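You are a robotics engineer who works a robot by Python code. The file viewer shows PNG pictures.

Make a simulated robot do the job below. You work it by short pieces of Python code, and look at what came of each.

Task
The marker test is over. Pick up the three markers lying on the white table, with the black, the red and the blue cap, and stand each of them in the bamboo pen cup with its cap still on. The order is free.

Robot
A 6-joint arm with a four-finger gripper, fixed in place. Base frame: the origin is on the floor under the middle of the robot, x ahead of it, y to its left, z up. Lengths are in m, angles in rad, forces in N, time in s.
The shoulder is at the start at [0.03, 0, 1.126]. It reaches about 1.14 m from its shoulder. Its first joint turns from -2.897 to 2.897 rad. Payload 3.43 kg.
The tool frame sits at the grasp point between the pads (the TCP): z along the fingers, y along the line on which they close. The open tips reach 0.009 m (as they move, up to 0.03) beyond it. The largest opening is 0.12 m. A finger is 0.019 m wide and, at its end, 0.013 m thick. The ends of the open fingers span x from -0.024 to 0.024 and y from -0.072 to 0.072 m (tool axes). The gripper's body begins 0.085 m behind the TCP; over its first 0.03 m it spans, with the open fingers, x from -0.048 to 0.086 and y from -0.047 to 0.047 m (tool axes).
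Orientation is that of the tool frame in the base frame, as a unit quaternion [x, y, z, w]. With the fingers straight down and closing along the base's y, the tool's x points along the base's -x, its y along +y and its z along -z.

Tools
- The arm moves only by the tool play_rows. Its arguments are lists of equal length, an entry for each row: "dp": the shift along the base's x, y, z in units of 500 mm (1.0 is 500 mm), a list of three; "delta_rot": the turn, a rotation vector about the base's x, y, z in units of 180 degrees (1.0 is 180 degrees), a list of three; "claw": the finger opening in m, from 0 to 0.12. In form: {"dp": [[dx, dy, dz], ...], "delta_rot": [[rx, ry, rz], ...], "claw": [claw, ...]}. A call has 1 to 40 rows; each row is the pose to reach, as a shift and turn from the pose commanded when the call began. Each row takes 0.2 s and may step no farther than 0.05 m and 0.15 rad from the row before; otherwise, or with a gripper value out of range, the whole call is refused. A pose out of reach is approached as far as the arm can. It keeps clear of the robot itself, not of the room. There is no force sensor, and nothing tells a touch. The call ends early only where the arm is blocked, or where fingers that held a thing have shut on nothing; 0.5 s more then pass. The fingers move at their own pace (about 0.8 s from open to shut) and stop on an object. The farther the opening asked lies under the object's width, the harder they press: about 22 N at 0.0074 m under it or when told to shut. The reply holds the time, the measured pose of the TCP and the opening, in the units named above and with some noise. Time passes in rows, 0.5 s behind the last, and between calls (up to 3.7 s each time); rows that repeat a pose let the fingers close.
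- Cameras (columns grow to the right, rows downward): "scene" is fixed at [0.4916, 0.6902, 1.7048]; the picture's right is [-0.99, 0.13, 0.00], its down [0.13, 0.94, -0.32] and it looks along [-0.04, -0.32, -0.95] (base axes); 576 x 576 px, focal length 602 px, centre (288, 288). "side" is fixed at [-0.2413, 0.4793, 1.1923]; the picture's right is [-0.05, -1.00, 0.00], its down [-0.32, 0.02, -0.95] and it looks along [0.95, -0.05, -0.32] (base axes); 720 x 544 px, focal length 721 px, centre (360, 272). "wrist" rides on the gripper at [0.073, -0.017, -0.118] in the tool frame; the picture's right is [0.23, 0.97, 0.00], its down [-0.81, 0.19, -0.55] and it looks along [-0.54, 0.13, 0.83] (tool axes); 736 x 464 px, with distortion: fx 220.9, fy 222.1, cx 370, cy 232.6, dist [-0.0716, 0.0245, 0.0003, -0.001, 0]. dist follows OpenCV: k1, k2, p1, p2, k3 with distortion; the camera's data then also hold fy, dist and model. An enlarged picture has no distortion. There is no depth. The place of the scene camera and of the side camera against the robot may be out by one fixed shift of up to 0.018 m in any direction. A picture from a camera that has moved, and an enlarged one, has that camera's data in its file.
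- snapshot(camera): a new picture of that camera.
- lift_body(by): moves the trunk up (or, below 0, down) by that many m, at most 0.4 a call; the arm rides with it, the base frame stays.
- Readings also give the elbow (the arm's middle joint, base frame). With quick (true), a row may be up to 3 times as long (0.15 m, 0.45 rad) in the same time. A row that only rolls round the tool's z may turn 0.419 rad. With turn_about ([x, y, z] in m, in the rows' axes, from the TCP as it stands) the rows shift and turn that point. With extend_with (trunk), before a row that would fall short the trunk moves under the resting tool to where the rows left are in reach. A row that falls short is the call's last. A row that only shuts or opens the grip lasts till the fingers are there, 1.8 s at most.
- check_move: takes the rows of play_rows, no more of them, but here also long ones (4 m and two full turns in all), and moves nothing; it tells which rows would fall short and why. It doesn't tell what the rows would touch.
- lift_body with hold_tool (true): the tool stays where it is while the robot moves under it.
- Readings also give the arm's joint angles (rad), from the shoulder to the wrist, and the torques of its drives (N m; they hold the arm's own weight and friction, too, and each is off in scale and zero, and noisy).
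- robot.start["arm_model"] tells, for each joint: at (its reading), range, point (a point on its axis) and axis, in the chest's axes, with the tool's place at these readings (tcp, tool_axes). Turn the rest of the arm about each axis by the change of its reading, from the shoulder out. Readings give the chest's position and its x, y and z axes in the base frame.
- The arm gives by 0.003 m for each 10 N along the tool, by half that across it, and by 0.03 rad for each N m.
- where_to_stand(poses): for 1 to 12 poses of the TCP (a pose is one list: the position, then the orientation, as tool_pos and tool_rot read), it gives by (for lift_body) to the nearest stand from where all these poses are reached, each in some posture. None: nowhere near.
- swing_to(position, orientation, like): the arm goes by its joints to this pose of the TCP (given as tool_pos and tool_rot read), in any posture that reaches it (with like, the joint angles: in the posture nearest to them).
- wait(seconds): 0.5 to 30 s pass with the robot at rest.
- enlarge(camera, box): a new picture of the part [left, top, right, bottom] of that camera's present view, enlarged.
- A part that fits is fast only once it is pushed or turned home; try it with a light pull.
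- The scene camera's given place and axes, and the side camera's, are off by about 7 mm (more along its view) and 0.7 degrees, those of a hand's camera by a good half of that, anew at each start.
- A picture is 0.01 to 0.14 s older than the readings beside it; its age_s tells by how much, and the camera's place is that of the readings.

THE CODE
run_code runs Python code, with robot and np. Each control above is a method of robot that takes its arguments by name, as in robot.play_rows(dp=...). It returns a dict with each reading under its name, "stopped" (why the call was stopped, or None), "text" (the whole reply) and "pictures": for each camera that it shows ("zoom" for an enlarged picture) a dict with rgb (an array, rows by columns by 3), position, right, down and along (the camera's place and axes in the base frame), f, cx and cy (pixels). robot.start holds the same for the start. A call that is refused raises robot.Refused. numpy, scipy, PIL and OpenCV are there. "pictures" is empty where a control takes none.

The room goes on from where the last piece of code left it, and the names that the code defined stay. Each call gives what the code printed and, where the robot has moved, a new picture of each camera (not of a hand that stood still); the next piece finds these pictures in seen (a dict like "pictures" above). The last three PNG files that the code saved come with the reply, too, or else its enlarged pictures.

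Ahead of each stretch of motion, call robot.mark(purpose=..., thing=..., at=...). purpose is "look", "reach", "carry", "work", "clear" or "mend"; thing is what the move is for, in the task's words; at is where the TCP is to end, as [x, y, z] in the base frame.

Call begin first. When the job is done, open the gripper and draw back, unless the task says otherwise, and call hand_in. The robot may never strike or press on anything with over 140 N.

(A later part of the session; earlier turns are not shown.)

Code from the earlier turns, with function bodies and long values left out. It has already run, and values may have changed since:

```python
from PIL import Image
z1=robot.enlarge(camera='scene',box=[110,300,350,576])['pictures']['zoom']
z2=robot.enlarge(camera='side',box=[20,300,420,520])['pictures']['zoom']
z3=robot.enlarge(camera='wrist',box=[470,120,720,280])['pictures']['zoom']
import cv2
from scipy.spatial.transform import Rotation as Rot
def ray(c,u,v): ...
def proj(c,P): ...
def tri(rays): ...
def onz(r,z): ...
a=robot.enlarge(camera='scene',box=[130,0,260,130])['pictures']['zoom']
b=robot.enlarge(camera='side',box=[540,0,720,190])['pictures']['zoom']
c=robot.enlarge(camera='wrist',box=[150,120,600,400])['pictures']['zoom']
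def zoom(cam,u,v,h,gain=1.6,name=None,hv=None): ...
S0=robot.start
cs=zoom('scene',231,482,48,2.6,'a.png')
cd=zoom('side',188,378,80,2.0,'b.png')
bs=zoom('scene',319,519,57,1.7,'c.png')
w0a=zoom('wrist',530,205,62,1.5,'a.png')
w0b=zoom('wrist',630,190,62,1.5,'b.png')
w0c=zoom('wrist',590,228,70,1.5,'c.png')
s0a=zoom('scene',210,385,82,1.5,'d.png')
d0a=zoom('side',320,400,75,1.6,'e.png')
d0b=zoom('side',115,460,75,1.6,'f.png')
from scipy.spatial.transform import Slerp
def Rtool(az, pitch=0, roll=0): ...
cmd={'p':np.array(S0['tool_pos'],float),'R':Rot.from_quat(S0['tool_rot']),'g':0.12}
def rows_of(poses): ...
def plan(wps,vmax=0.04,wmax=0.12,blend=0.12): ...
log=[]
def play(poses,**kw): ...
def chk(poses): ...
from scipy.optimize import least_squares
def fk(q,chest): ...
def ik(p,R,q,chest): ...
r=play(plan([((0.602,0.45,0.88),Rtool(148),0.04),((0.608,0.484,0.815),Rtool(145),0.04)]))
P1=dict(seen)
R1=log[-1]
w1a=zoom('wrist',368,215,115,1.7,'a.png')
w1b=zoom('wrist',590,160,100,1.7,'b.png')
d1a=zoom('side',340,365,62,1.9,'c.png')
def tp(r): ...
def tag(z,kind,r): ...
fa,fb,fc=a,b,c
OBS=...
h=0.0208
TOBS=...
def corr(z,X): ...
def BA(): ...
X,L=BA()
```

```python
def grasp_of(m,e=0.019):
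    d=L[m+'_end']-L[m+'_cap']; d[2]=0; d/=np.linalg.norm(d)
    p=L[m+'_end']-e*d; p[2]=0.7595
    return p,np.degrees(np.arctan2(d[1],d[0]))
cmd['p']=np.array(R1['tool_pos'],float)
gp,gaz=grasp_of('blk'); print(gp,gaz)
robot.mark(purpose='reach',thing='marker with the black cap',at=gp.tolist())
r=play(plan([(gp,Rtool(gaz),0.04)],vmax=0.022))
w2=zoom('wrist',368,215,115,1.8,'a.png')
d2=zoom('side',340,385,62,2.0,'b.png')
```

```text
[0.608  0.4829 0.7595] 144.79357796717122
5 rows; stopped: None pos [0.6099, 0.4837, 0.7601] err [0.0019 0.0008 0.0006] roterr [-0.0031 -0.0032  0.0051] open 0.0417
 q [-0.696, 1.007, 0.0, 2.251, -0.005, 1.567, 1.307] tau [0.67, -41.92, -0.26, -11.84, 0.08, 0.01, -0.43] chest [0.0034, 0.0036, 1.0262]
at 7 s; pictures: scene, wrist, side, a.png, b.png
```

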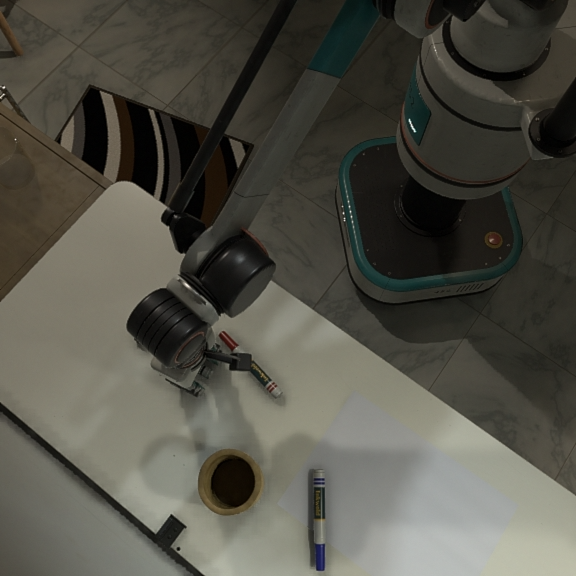

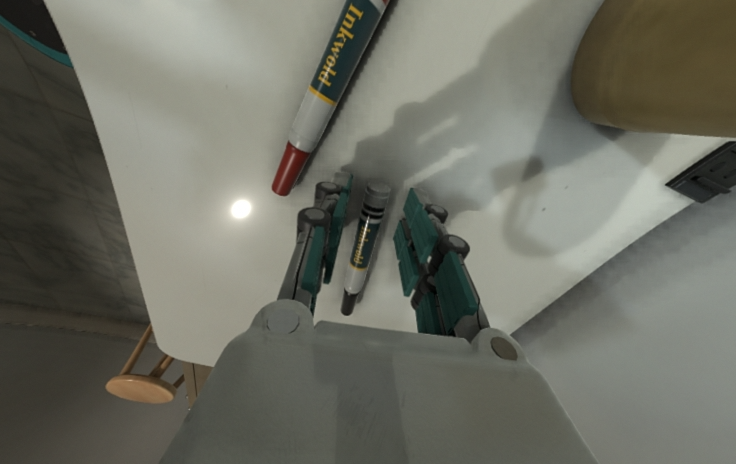

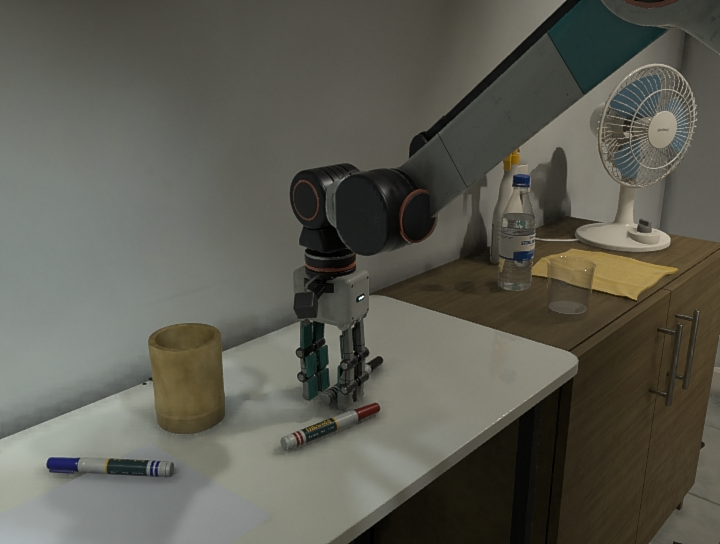

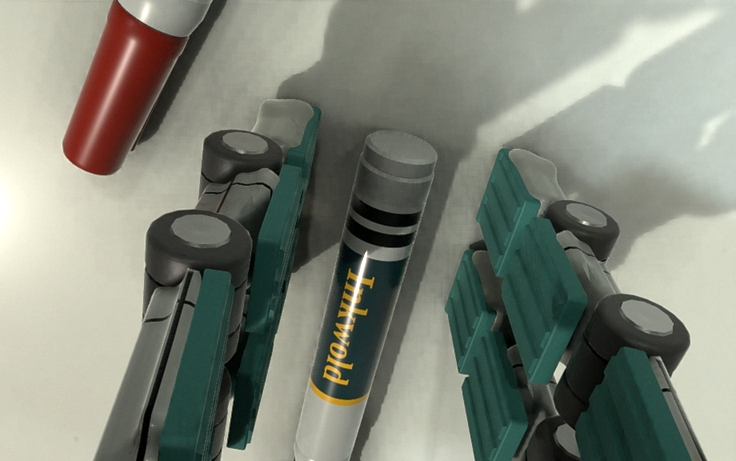

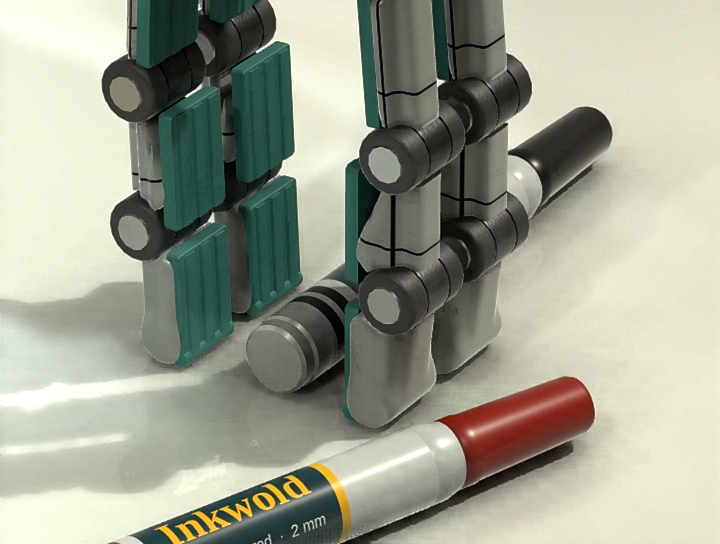

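```python
R2=log[-1]; tag(w2,'wrist',R2); tag(d2,'side',R2)
OBS['blk_end'].append((w2,401,148)); OBS['red_cap'].append((w2,88,160))
TOBS+=[(d2,(0.0235,h),183,367),(d2,(0.0055,h),235,331),(d2,(-0.0055,h),255,317),(d2,(-0.0235,h),302,284),(d2,(0.0235,-h),344,416)]
X,L=BA()
cmd['p']=cmd['p']+[0.0015,0.0008,0.0004]
r=play([(cmd['p'],cmd['R'],0.008)])
w3=zoom('wrist',368,235,135,1.8,'a.png')
d3=zoom('side',340,385,62,2.0,'b.png')
```

```text
cost 55.36400743397553 max 5.02051658900868 
 [[ 0.0031 -0.0044 -0.0132 -0.0017 -0.0004 -0.0139]
 [ 0.0036  0.0169 -0.0018  0.0012 -0.0044 -0.0091]
 [ 0.0033 -0.002  -0.0041  0.0011 -0.0013  0.012 ]] tipz,table [0.0264 0.7321] [0.0008 0.0011]
dot1 [0.6609 0.6083 0.7319] [0.0011 0.0008 0.0012]
dot2 [0.6475 0.6242 0.7321] [0.0012 0.0009 0.0012]
hole [0.6663 0.7408 0.7321] [0.0015 0.0012 0.0012]
paper [0.5145 0.7005 0.7322] [0.0013 0.0012 0.0012]
blk_end [0.5915 0.4936 0.7405] [0.0009 0.0006 0.0012]
blk_cap [0.7046 0.414  0.7407] [0.0012 0.0008 0.0012]
red_end [0.4861 0.5431 0.7417] [0.0012 0.0009 0.0013]
red_cap [0.5672 0.4286 0.7405] [0.0008 0.0006 0.0011]
blu_end [0.4446 0.6615 0.7407] [0.0012 0.0012 0.0012]
blu_cap [0.4649 0.7994 0.7408] [0.0015 0.0016 0.0013]
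rim [0.5713 0.6621 0.8418] [0.0014 0.0011 0.0013]
1 rows; stopped: None pos [0.6087, 0.4825, 0.7597] err [-0.0008 -0.0012 -0.0002] roterr [-0.0031 -0.0032  0.0051] open 0.0168
 q [-0.696, 1.009, 0.0, 2.253, -0.005, 1.567, 1.307] tau [0.71, -41.93, -0.34, -11.7, 0.02, 0.19, -0.49] chest [0.0034, 0.0036, 1.0262]
at 8 s; pictures: scene, wrist, side, a.png, b.png
```

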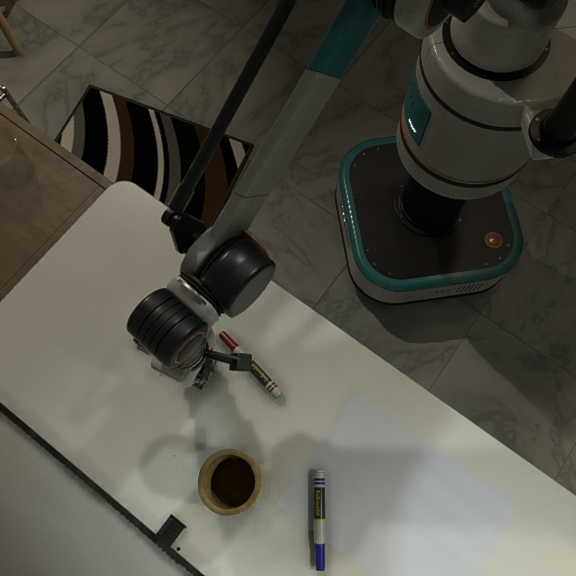

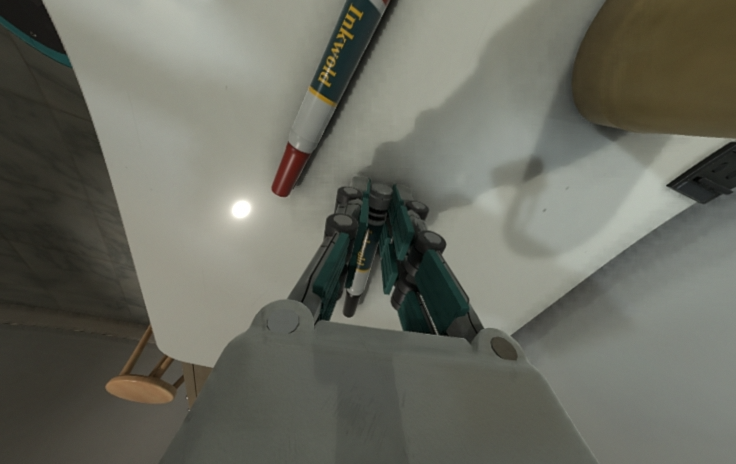

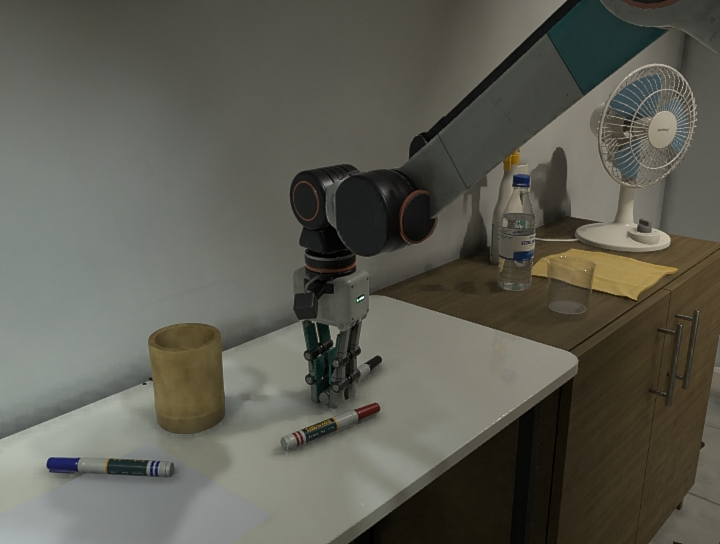

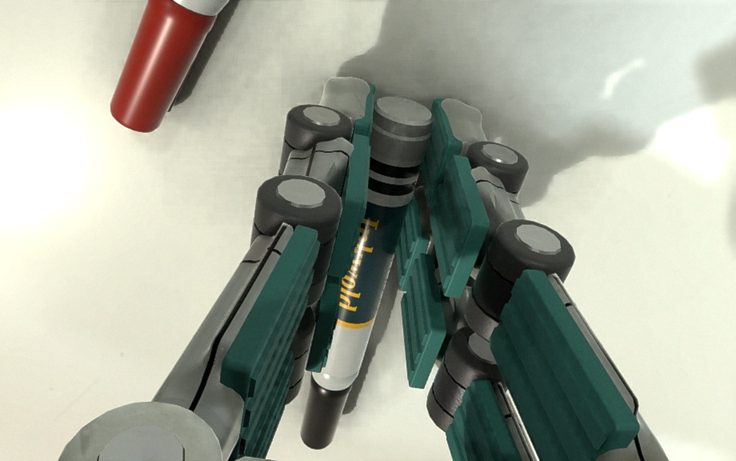

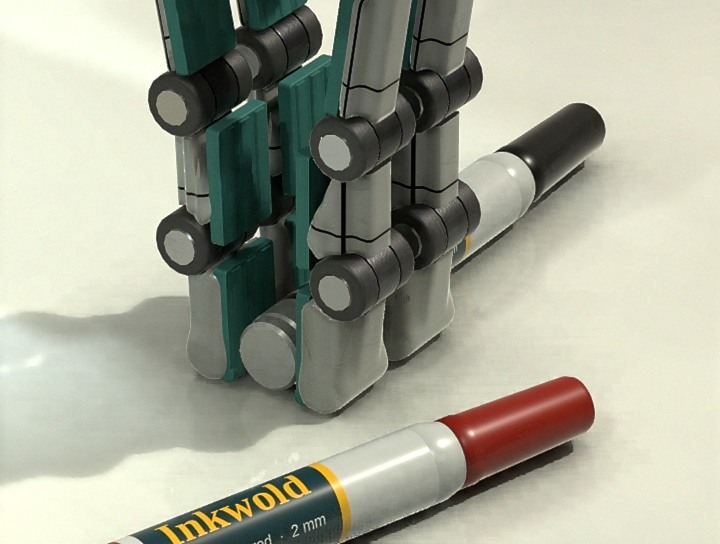

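```python
acc=np.mean([zoom('scene',231,482,48)['rgb'].astype(float) for i in range(4)],0)
im=np.clip((acc/110)**0.5*255,0,255).astype('uint8').copy()
csc=corr(cs,X)
C=L['rim'].copy()
th=np.linspace(0,2*np.pi,48,endpoint=False)
Image.fromarray(im).resize((864,864)).save('a.png')
for zz,col in ((C[2],(0,255,0)),(0.755,(0,255,255))):
    for p in proj(csc,np.c_[C[0]+0.035*np.cos(th),C[1]+0.035*np.sin(th),0*th+zz]): cv2.circle(im,tuple(int(x) for x in p),1,col,-1)
Image.fromarray(im).resize((864,864)).save('b.png')
```

```text
at 8 s; pictures: a.png, b.png
```

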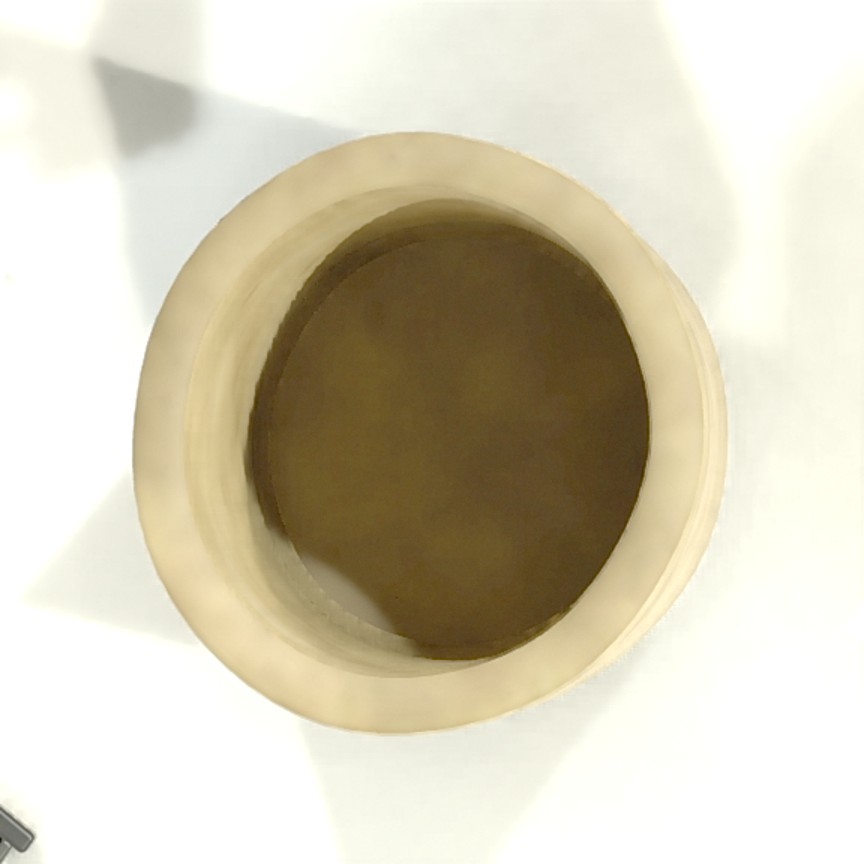

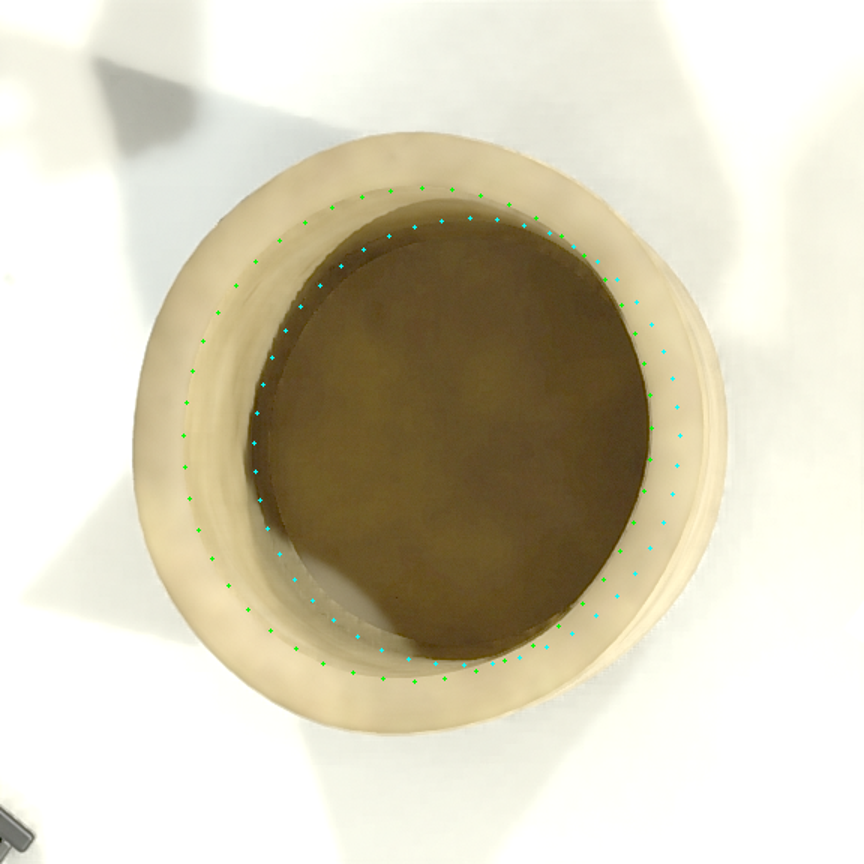

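```python
def hz(az): return np.array([np.cos(np.radians(az)),np.sin(np.radians(az)),0])
def Rplace(az,lean_az,lean): return Rot.from_rotvec(np.cross([0,0,1],hz(lean_az))*np.radians(lean))*Rtool(az,90)
TIP=np.array([-0.12,0,0.019])
def tcp_for(tip,R,T=None): return np.array(tip)-R.apply(TIP if T is None else T)
def report(pl):
    for p,R,g in pl:
        t=p+R.apply(TIP); print(p,'tip',t,'r to cup %.3f'%np.linalg.norm((t-C)[:2]),'wrist',p+R.apply([0,0,-0.243]))
Rp=Rplace(102,48,14); ax=Rp.apply([1,0,0])
tipF=C+hz(48)*-0.018; tipF[2]=0.760
tipH=tipF+ax*(0.862-0.760)/ax[2]
pH=tcp_for(tipH,Rp); pF=tcp_for(tipF,Rp)
sl=Slerp([0,1],Rot.concatenate([cmd['R'],Rp]))
p0=cmd['p'].copy()
pl=plan([(p0+[0,0,0.06],cmd['R'],0.008),((p0+pH)/2*[1,1,0]+[0,-0.01,0.965],sl(0.55),0.008),(pH+ax*0.025,Rp,0.008),(pH,Rp,0.008)],blend=0.08)
report(pl); chk(pl)
```

```text
[0.6095 0.4837 0.7728] tip [0.7076 0.4146 0.7538] r to cup 0.283 wrist [0.6095 0.4837 1.0158]
[0.6095 0.4845 0.7987] tip [0.7072 0.415  0.7789] r to cup 0.282 wrist [0.6106 0.4831 1.0417]
[0.609  0.4933 0.8348] tip [0.7022 0.4213 0.8051] r to cup 0.274 wrist [0.6229 0.4756 1.0768]
[0.6084 0.504  0.855 ] tip [0.6953 0.4299 0.8135] r to cup 0.263 wrist [0.6366 0.466  1.0934]
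[0.6078 0.5146 0.8735] tip [0.6876 0.4399 0.8206] r to cup 0.251 wrist [0.6489 0.456  1.1057]
[0.6071 0.5253 0.892 ] tip [0.6792 0.4511 0.8282] r to cup 0.237 wrist [0.6595 0.4459 1.1157]
[0.6065 0.536  0.9106] tip [0.6701 0.4637 0.8364] r to cup 0.222 wrist [0.6685 0.4361 1.1233]
[0.6059 0.5466 0.9291] tip [0.6605 0.4775 0.8454] r to cup 0.205 wrist [0.6756 0.4268 1.1287]
[0.6053 0.5575 0.9473] tip [0.6505 0.4927 0.8549] r to cup 0.187 wrist [0.6807 0.4184 1.1317]
[0.6049 0.5702 0.9617] tip [0.6404 0.5109 0.8617] r to cup 0.166 wrist [0.6839 0.413  1.1292]
[0.6046 0.5853 0.9715] tip [0.6303 0.5326 0.8651] r to cup 0.142 wrist [0.6851 0.4111 1.1206]
[0.6045 0.6021 0.978 ] tip [0.6204 0.557  0.8663] r to cup 0.116 wrist [0.6844 0.4124 1.1072]
[0.6043 0.6189 0.9843] tip [0.6106 0.5823 0.8686] r to cup 0.089 wrist [0.6816 0.4156 1.0927]
[0.6042 0.6358 0.9906] tip [0.601  0.6085 0.8723] r to cup 0.061 wrist [0.6766 0.4207 1.0773]
[0.6041 0.6526 0.9969] tip [0.5919 0.6352 0.8773] r to cup 0.034 wrist [0.6697 0.4278 1.0615]
[0.6034 0.6664 0.9984] tip [0.5838 0.6579 0.8788] r to cup 0.013 wrist [0.6616 0.4349 1.0439]
[0.6017 0.6729 0.9919] tip [0.5781 0.6697 0.8728] r to cup 0.010 wrist [0.6551 0.4384 1.0265]
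[0.5999 0.6709 0.9811] tip [0.5763 0.6677 0.862 ] r to cup 0.007 wrist [0.6533 0.4364 1.0157]
every row is in reach
at 8 s; pictures: scene, wrist, side
```

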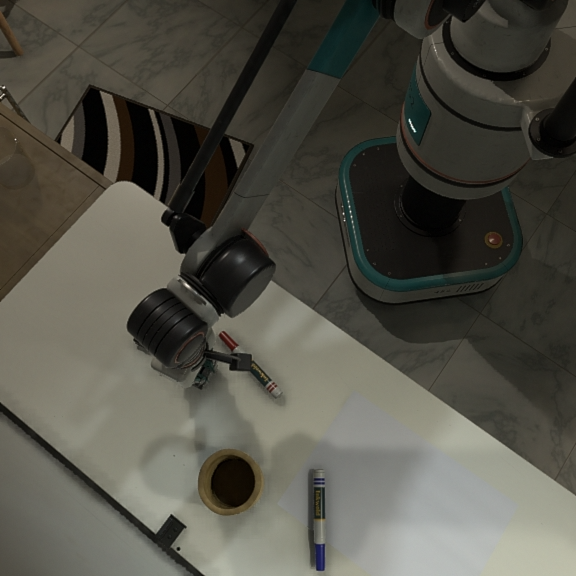

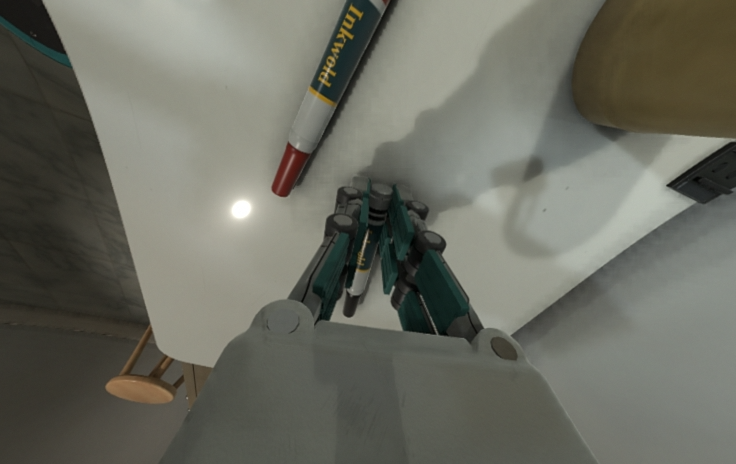

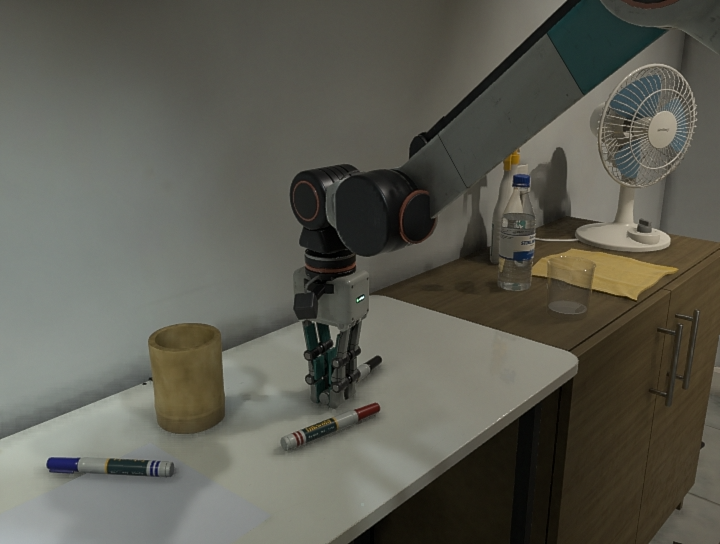

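```python
robot.mark(purpose='carry',thing='marker with the black cap',at=pF.tolist())
r=play(pl)
def looks(r,sv=310):
    w=tag(zoom('wrist',368,255,135,1.8,'a.png'),'wrist',r)
    d=tag(zoom('side',190,sv,135,2.0,'b.png'),'side',r)
    s=tag(zoom('scene',222,482,66,1.8,'c.png'),'scene',r)
    p,R=tp(r)
    for z in (w,d,s): print(z['kind'],proj(corr(z,X),[p+R.apply(TIP),p+R.apply(TIP+[0.14,0,0]),C]).round().tolist())
    return w,d,s
w4,d4,s4=looks(r)
```

```text
18 rows; stopped: None pos [0.6011, 0.6717, 0.9788] err [ 0.0012  0.0008 -0.0023] roterr [-0.0045 -0.0035  0.0012] open 0.0168
 q [-0.611, 1.002, 0.0, 2.218, 1.415, 1.187, 1.82] tau [0.02, -43.06, -0.23, -13.07, 2.4, -0.02, -0.38] chest [0.0036, 0.0036, 1.0262]
wrist [[314.0, 388.0], [402.0, 61.0], [296.0, 419.0]]
side [[331.0, 301.0], [256.0, -3.0], [345.0, 343.0]]
scene [[295.0, 310.0], [163.0, 428.0], [320.0, 288.0]]
at 12 s; pictures: scene, wrist, side, a.png, b.png, c.png
```

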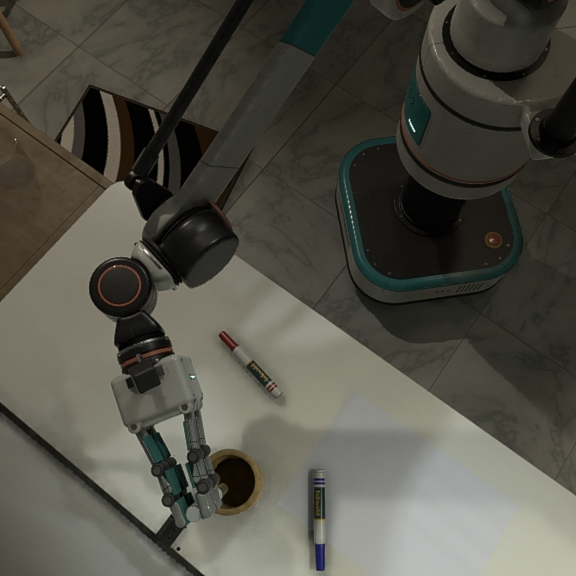

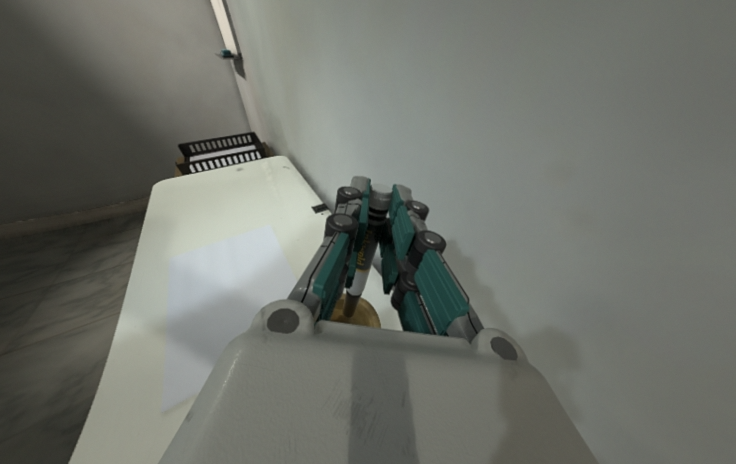

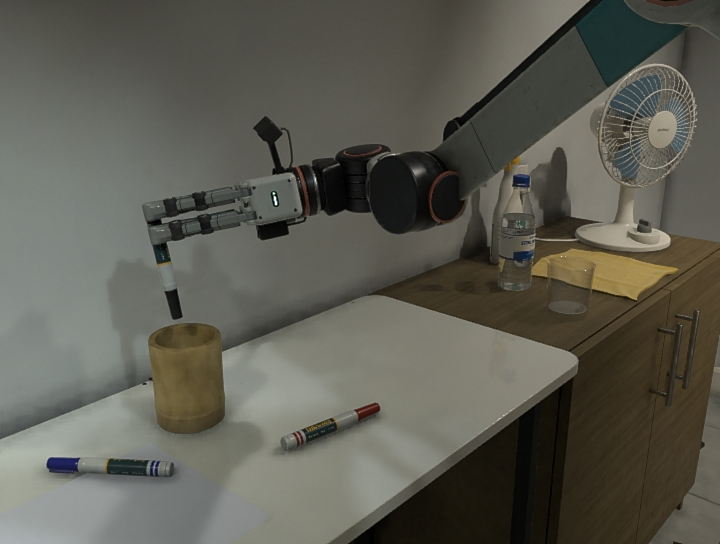

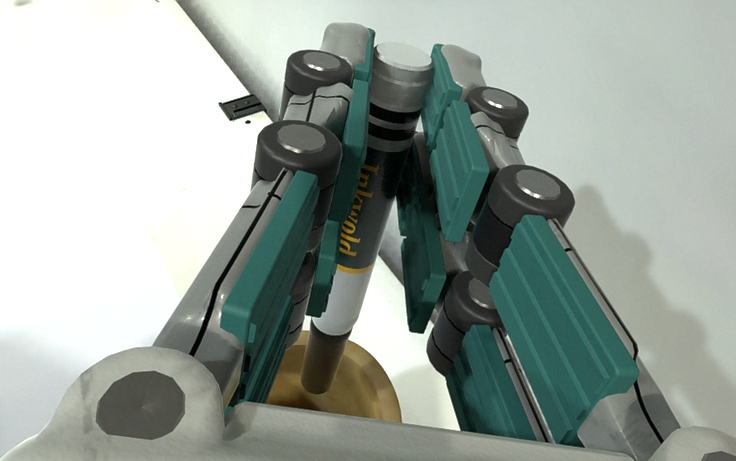

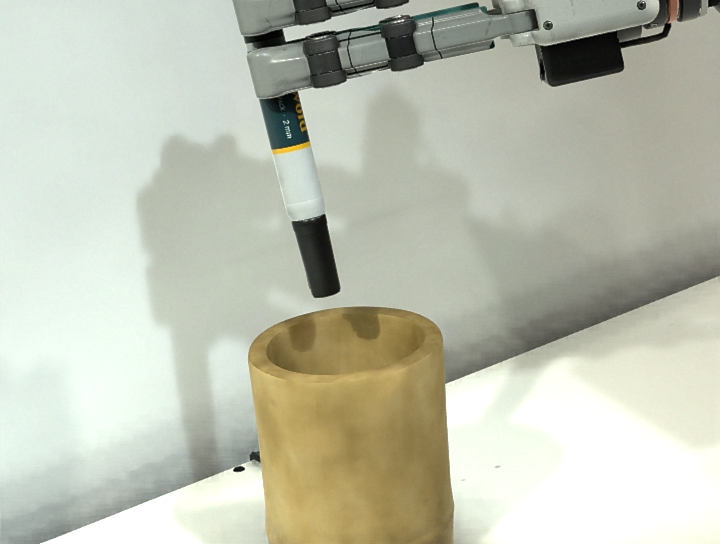

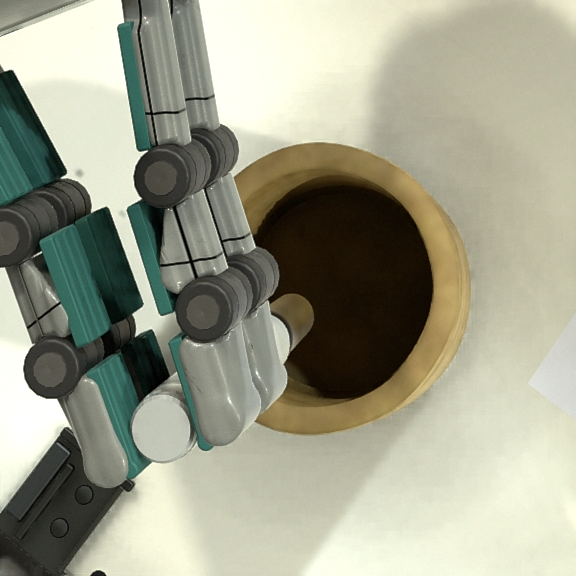

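```python
print(tri([ray(corr(d4,X),326,293),ray(corr(s4,X),296,313)]), tipH)
r=play(plan([(pF+[-0.0005,-0.001,-0.001],Rp,0.008)],vmax=0.028))
w5,d5,s5=looks(r,345)
```

```text
(array([0.5773, 0.6694, 0.864 ]), [0.0005, 0.0005]) [0.5763 0.6677 0.862 ]
7 rows; stopped: None pos [0.5842, 0.6501, 0.8794] err [ 0.0018 -0.0009  0.0013] roterr [-0.0034 -0.0046  0.0001] open 0.0168
 q [-0.6, 1.129, 0.0, 2.41, 1.414, 1.197, 1.819] tau [0.31, -42.77, 0.0, -10.91, 2.35, -0.18, -0.46] chest [0.0036, 0.0036, 1.0262]
wrist [[309.0, 389.0], [396.0, 58.0], [343.0, 222.0]]
side [[390.0, 421.0], [317.0, 128.0], [345.0, 250.0]]
scene [[367.0, 239.0], [266.0, 327.0], [320.0, 288.0]]
at 13 s; pictures: scene, wrist, side, a.png, b.png, c.png
```

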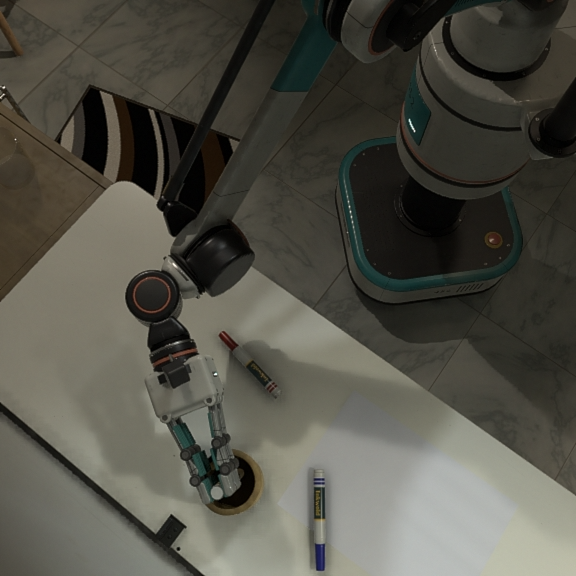

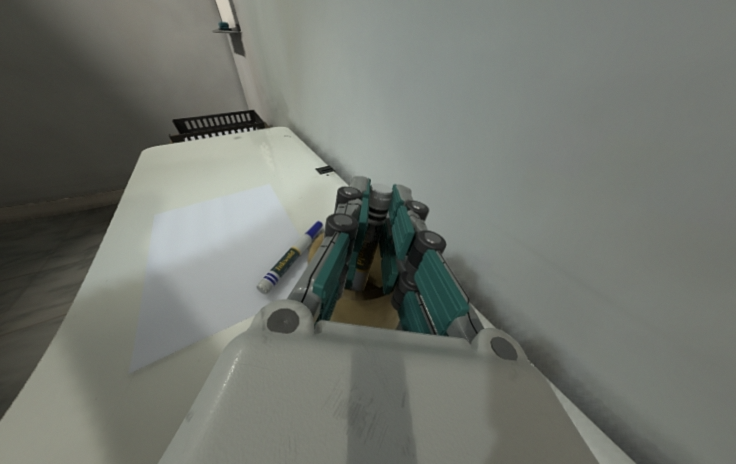

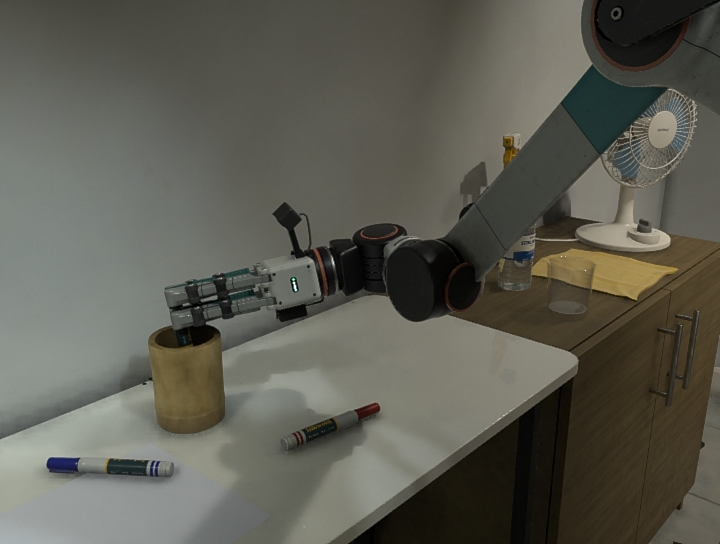

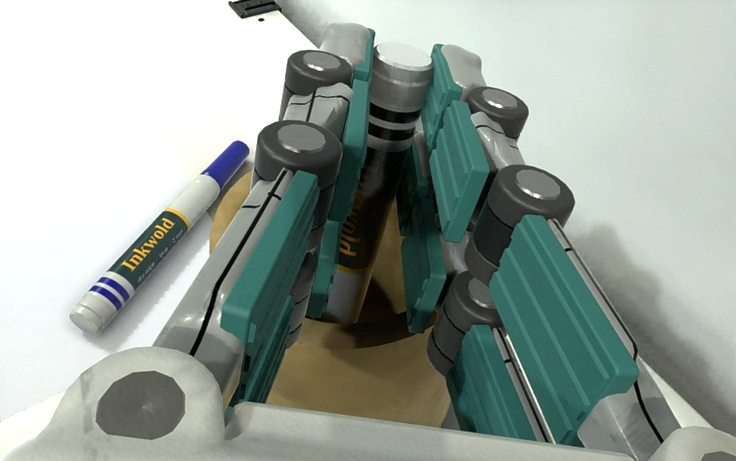

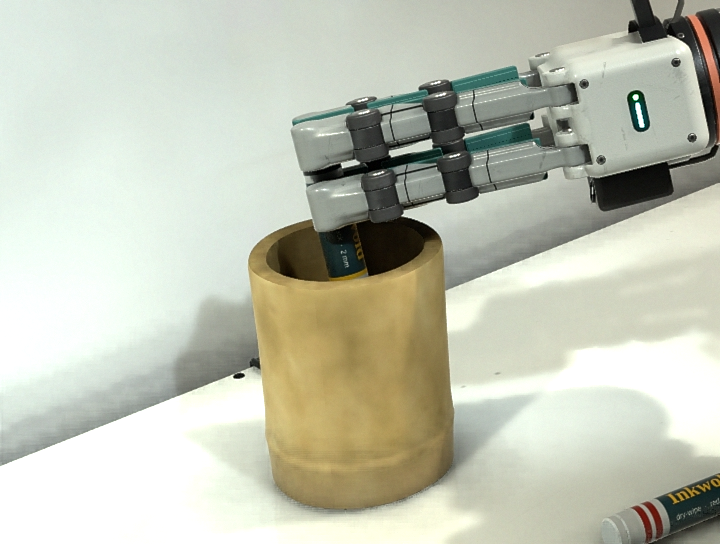

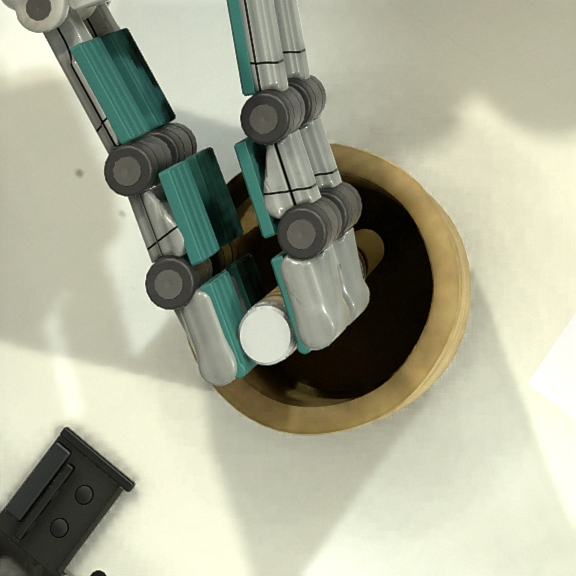

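```python
pr=cmd['p']-0.004*ax
robot.mark(purpose='clear',thing='marker with the black cap',at=pr.tolist())
r=play([(pr,Rp,0.02),(pr,Rp,0.04)])
w6,d6,s6=looks(r,345)
```

```text
2 rows; stopped: None pos [0.582, 0.6516, 0.8746] err [0.0003 0.0013 0.0003] roterr [-0.0045 -0.0035  0.0012] open 0.0397
 q [-0.602, 1.134, 0.0, 2.416, 1.414, 1.197, 1.82] tau [0.56, -43.86, -0.29, -11.33, 2.34, -0.12, -0.43] chest [0.0036, 0.0036, 1.0262]
wrist [[308.0, 389.0], [393.0, 61.0], [347.0, 216.0]]
side [[387.0, 433.0], [314.0, 140.0], [345.0, 250.0]]
scene [[376.0, 242.0], [276.0, 332.0], [320.0, 288.0]]
at 14 s; pictures: scene, wrist, side, a.png, b.png, c.png
```

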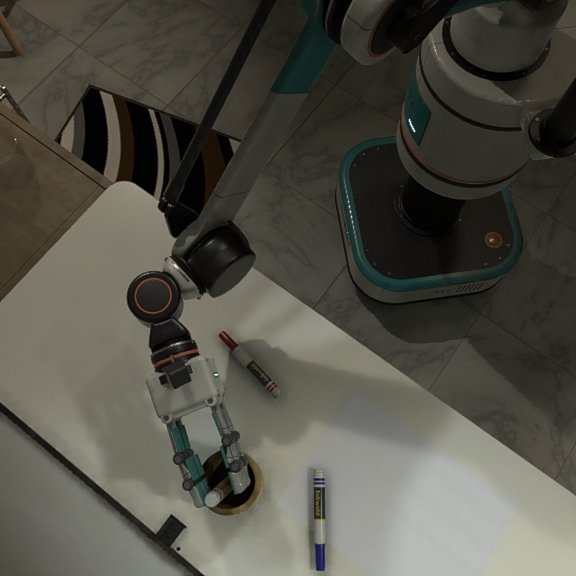

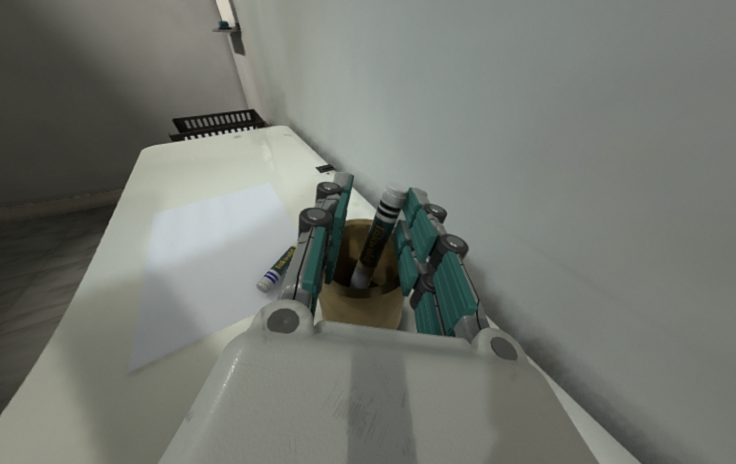

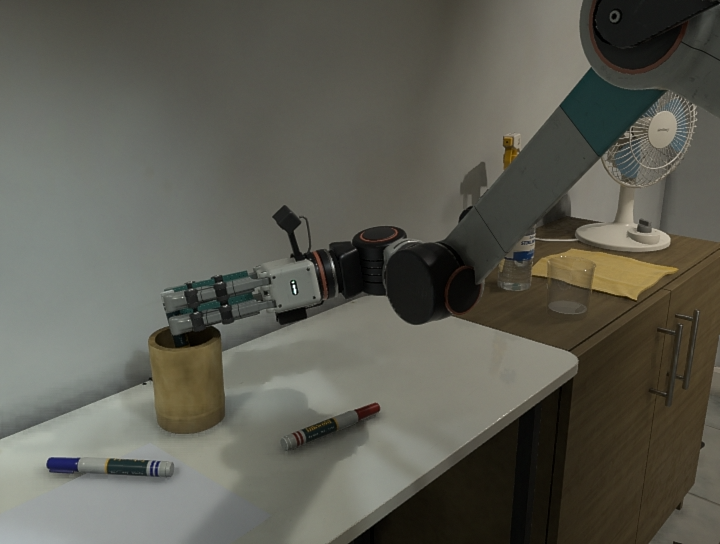

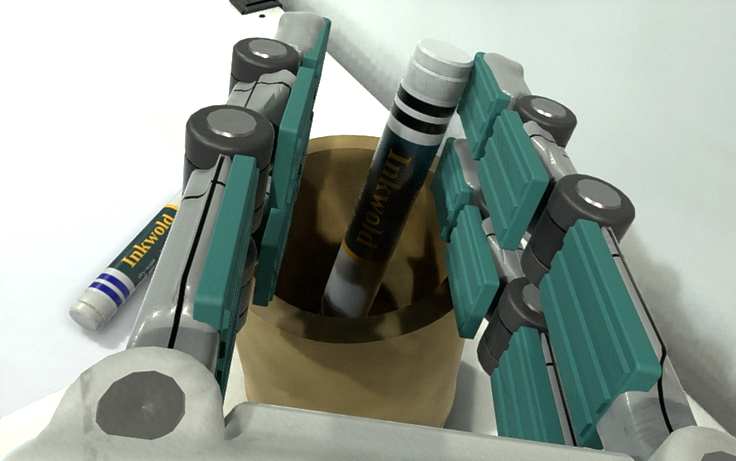

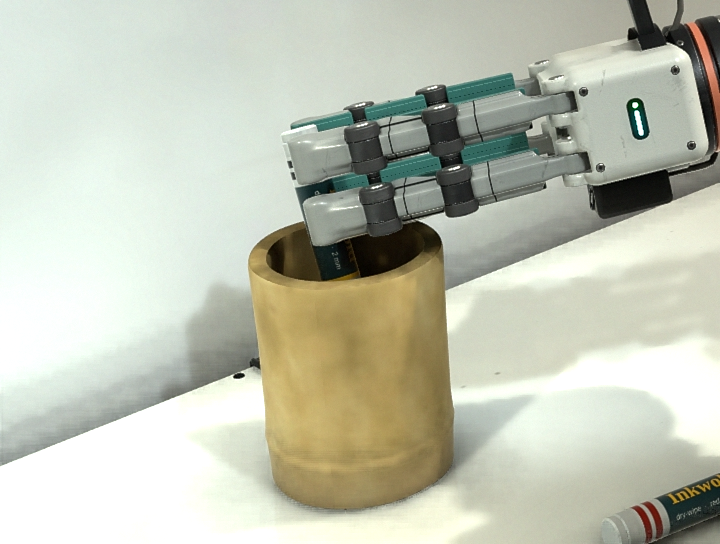

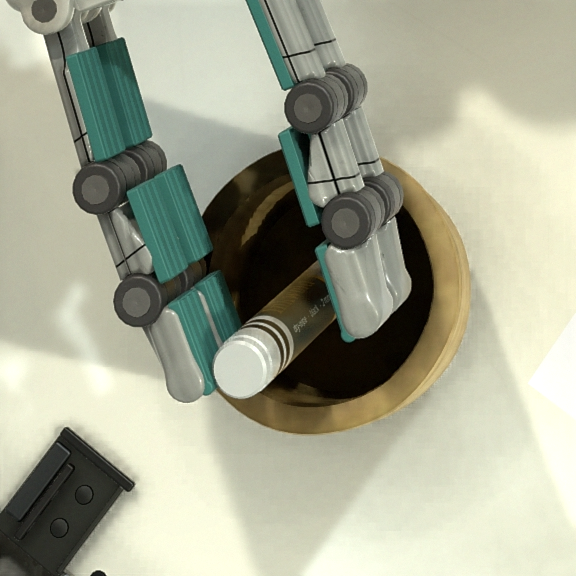

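```python
def box(x,y,z,n=5): return np.stack(np.meshgrid(np.linspace(*x,n),np.linspace(*y,n),np.linspace(*z,3*n)),-1).reshape(-1,3)
def hand(g):
    g=max(g,0.017)
    return np.r_[box((-.025,.025),(g/2,g/2+.014),(0,.027)),box((-.025,.025),(-g/2-.014,-g/2),(0,.027)),
                 box((-.025,.025),(g/2,g/2+.024),(-.085,0)),box((-.025,.025),(-g/2-.024,-g/2),(-.085,0)),
                 box((-.048,.035),(-.047,.047),(-.18,-.085),7),box((.03,.105),(-.04,.005),(-.15,-.10)),box((-.06,.06),(-.05,.05),(-.29,-.19),7)]
INCUP=[]
def segd(P,a,b):
    d=b-a; t=np.clip((P-a)@d/(d@d),0,1); return np.linalg.norm(P-a-t[:,None]*d,axis=1)
def clear(pl,held=False,show=True):
    out=[]
    for p,R,g in pl:
        H=p+R.apply(hand(g)); rr=np.linalg.norm((H-C)[:,:2],axis=1)-0.046; zz=H[:,2]-C[2]
        dc=np.where((rr>0)&(zz>0),np.hypot(rr,zz),np.maximum(rr,zz)).min()
        o=[dc,H[:,2].min()-0.732,1.005-(H[:,:2]@[0.697,0.717]).max()]+[segd(H,a,b).min()-0.0085 for a,b in INCUP]
        if held:
            M=p+R.apply(TIP+np.outer(np.linspace(0,0.14,57),[1,0,0])); rr=np.abs(np.linalg.norm((M-C)[:,:2],axis=1)-0.04)-0.005; zz=M[:,2]-C[2]
            o+=[np.where((rr>0)&(zz>0),np.hypot(rr,zz),np.maximum(rr,zz)).min()-0.0085,M[:,2].min()-0.7405]+[segd(M,a,b).min()-0.017 for a,b in INCUP]
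        out.append(o)
        if show: print(p,np.array(o).round(3))
    return np.array(out)
gp,gaz=grasp_of('red'); Rg=Rtool(gaz)
p0=cmd['p'].copy(); pb=p0+Rp.apply([0.008,0.006,-0.07])
sl=Slerp([0,1],Rot.concatenate([Rp,Rg]))
pl=plan([(pb,Rp,0.04),((0.565,0.54,0.885),sl(0.4),0.04),(gp+[0,0,0.085],Rg,0.04),(gp+[0,0,0.045],Rg,0.04)],blend=0.08)
cl=clear(pl)
assert cl[:,0].min()>0.003 and cl[4:,0].min()>0.02
k=5
robot.mark(purpose='reach',thing='marker with the red cap',at=gp.tolist())
r=play(pl)
w7=tag(zoom('wrist',368,215,115,1.8,'a.png'),'wrist',r)
d7=tag(zoom('side',190,345,135,2.0,'b.png'),'side',r)
s7=tag(zoom('scene',222,482,66,2.2,'c.png'),'scene',r)
for n in ('red_end','red_cap'): print(n,proj(corr(w7,X),L[n]))
```

```text
[0.5859 0.6382 0.8773] [0.001 0.102 0.091]
[0.5941 0.614  0.8834] [0.008 0.108 0.103]
[0.5975 0.5805 0.8894] [0.027 0.122 0.124]
[0.5906 0.5696 0.8888] [0.035 0.12  0.137]
[0.583  0.5608 0.8877] [0.042 0.118 0.148]
[0.5754 0.5521 0.8865] [0.047 0.117 0.16 ]
[0.5676 0.5444 0.8848] [0.05  0.115 0.172]
[0.5594 0.5396 0.8814] [0.048 0.112 0.18 ]
[0.5507 0.5374 0.8765] [0.043 0.107 0.188]
[0.542  0.5358 0.8713] [0.04  0.103 0.194]
[0.5332 0.5342 0.866 ] [0.041 0.098 0.201]
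[0.5244 0.5326 0.8608] [0.045 0.094 0.209]
[0.5156 0.531  0.8556] [0.051 0.091 0.216]
[0.5069 0.5294 0.8501] [0.052 0.088 0.217]
[0.4993 0.528  0.8357] [0.056 0.076 0.219]
[0.4971 0.5276 0.8158] [0.057 0.057 0.22 ]
[0.4971 0.5276 0.8045] [0.057 0.045 0.22 ]
Traceback (most recent call last):
  File "code18", line 28, in <module>
    assert cl[:,0].min()>0.003 and cl[4:,0].min()>0.02
           ^^^^^^^^^^^^^^^^^^^^^^^^^^^^^^^^^^^^^^^^^^^
AssertionError
at 14 s; pictures: none, as the robot has not moved
```

```python
pb=p0+Rp.apply([0.022,0.004,-0.068])
pl=plan([(pb,Rp,0.04),((0.565,0.54,0.89),sl(0.4),0.04),(gp+[0,0,0.085],Rg,0.04),(gp+[0,0,0.045],Rg,0.04)],blend=0.08)
cl=clear(pl,show=False); print(cl[:,0].round(3))
assert cl[:,0].min()>0.002 and cl[4:,0].min()>0.02
robot.mark(purpose='reach',thing='marker with the red cap',at=gp.tolist())
r=play(pl)
w7=tag(zoom('wrist',368,215,115,1.8,'a.png'),'wrist',r)
d7=tag(zoom('side',190,345,135,2.0,'b.png'),'side',r)
s7=tag(zoom('scene',222,482,66,2.2,'c.png'),'scene',r)
for n in ('red_end','red_cap'): print(n,proj(corr(w7,X),L[n]))
```

```text
[0.003 0.015 0.033 0.038 0.044 0.05  0.053 0.051 0.046 0.042 0.042 0.045
 0.051 0.053 0.056 0.057 0.057]
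17 rows; stopped: None pos [0.4957, 0.5263, 0.8047] err [-0.0014 -0.0013  0.0002] roterr [-0.0045  0.0001  0.005 ] open 0.0397
 q [-0.846, 0.841, 0.0, 2.286, 0.0, 1.569, 1.798] tau [0.78, -39.36, -0.39, -11.86, 0.26, 0.07, -0.5] chest [0.0028, 0.0039, 1.0262]
red_end [[403.5784  96.2685]]
red_cap [[313.825 445.624]]
at 18 s; pictures: scene, wrist, side, a.png, b.png, c.png
```

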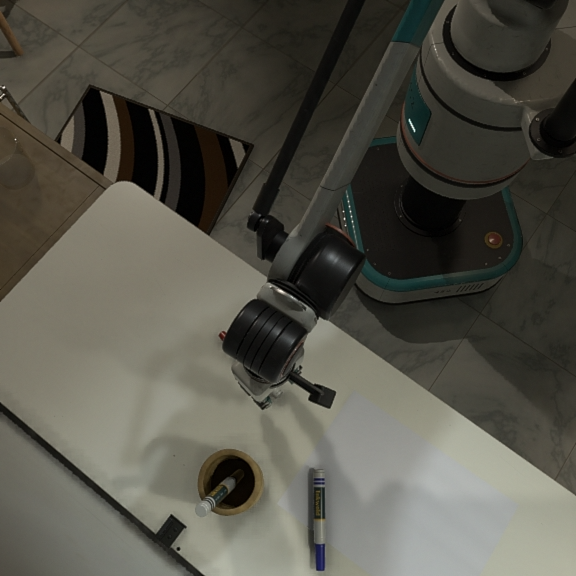

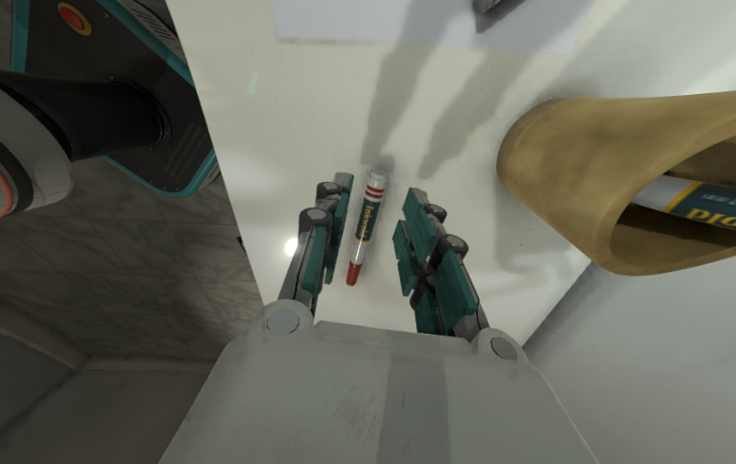

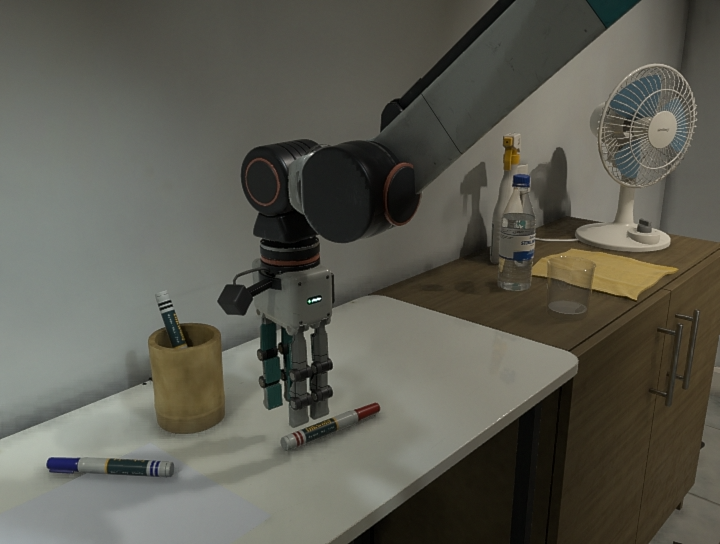

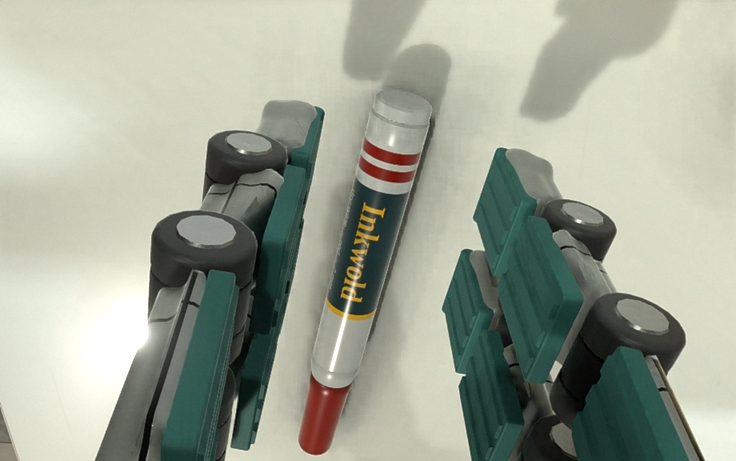

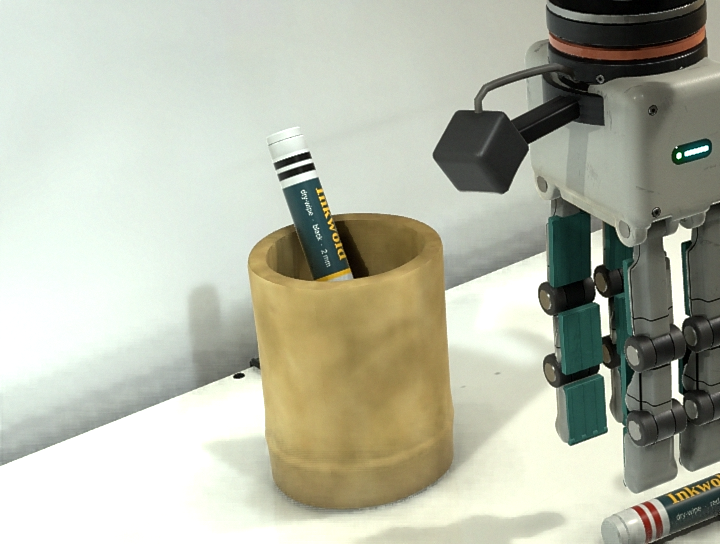

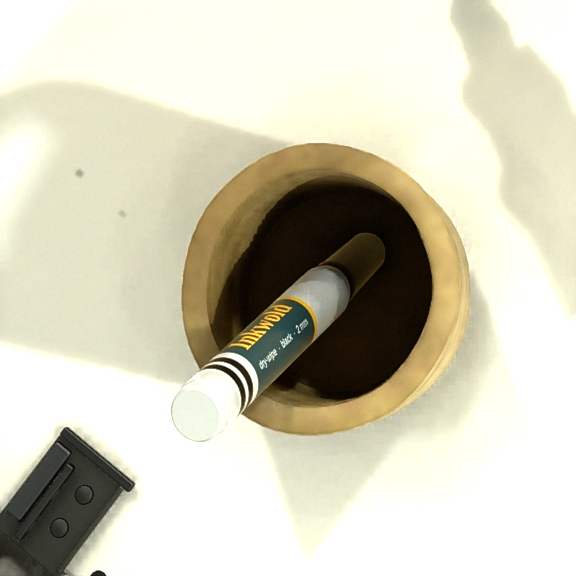

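```python
def incup(s,d,top_s,top_d,bot_s):
    T,e=tri([ray(corr(s,X),*top_s),ray(corr(d,X),*top_d)]); o,dd=ray(corr(s,X),*bot_s)
    t0=(T-o)@dd; B=o+dd*(t0+np.sqrt(0.139**2-np.linalg.norm(o+dd*t0-T)**2))
    a=(T-B)/0.139; print('top',T,e,'bottom',B,B-C,'lean',np.degrees(np.arccos(a[2])),'az',np.degrees(np.arctan2(a[1],a[0])))
    return B,T
INCUP=[incup(s7,d7,(195,414),(283,132),(369,249))]
gp=gp-0.001*hz(gaz)+[0,0,0.0007]
robot.mark(purpose='reach',thing='marker with the red cap',at=gp.tolist())
pl=plan([(gp,Rg,0.04)],vmax=0.022)
r=play(pl+[(gp,Rg,0.008)])
w8=tag(zoom('wrist',368,235,135,1.8,'a.png'),'wrist',r)
d8=tag(zoom('side',325,415,66,2.0,'b.png'),'side',r)
```

```text
top [0.607  0.6928 0.886 ] [0.0003, 0.0003] bottom [0.5608 0.6499 0.7621] [-0.0105 -0.0122 -0.0798] lean 26.945777767291357 az 42.86315489660265
6 rows; stopped: None pos [0.4976, 0.5274, 0.7608] err [-0.      0.0006  0.0006] roterr [-0.0028 -0.0053  0.0033] open 0.0172
 q [-0.848, 0.915, 0.0, 2.361, -0.007, 1.566, 1.798] tau [0.64, -39.05, -0.36, -10.5, 0.11, -0.01, -0.5] chest [0.0028, 0.0039, 1.0262]
at 20 s; pictures: scene, wrist, side, a.png, b.png
```

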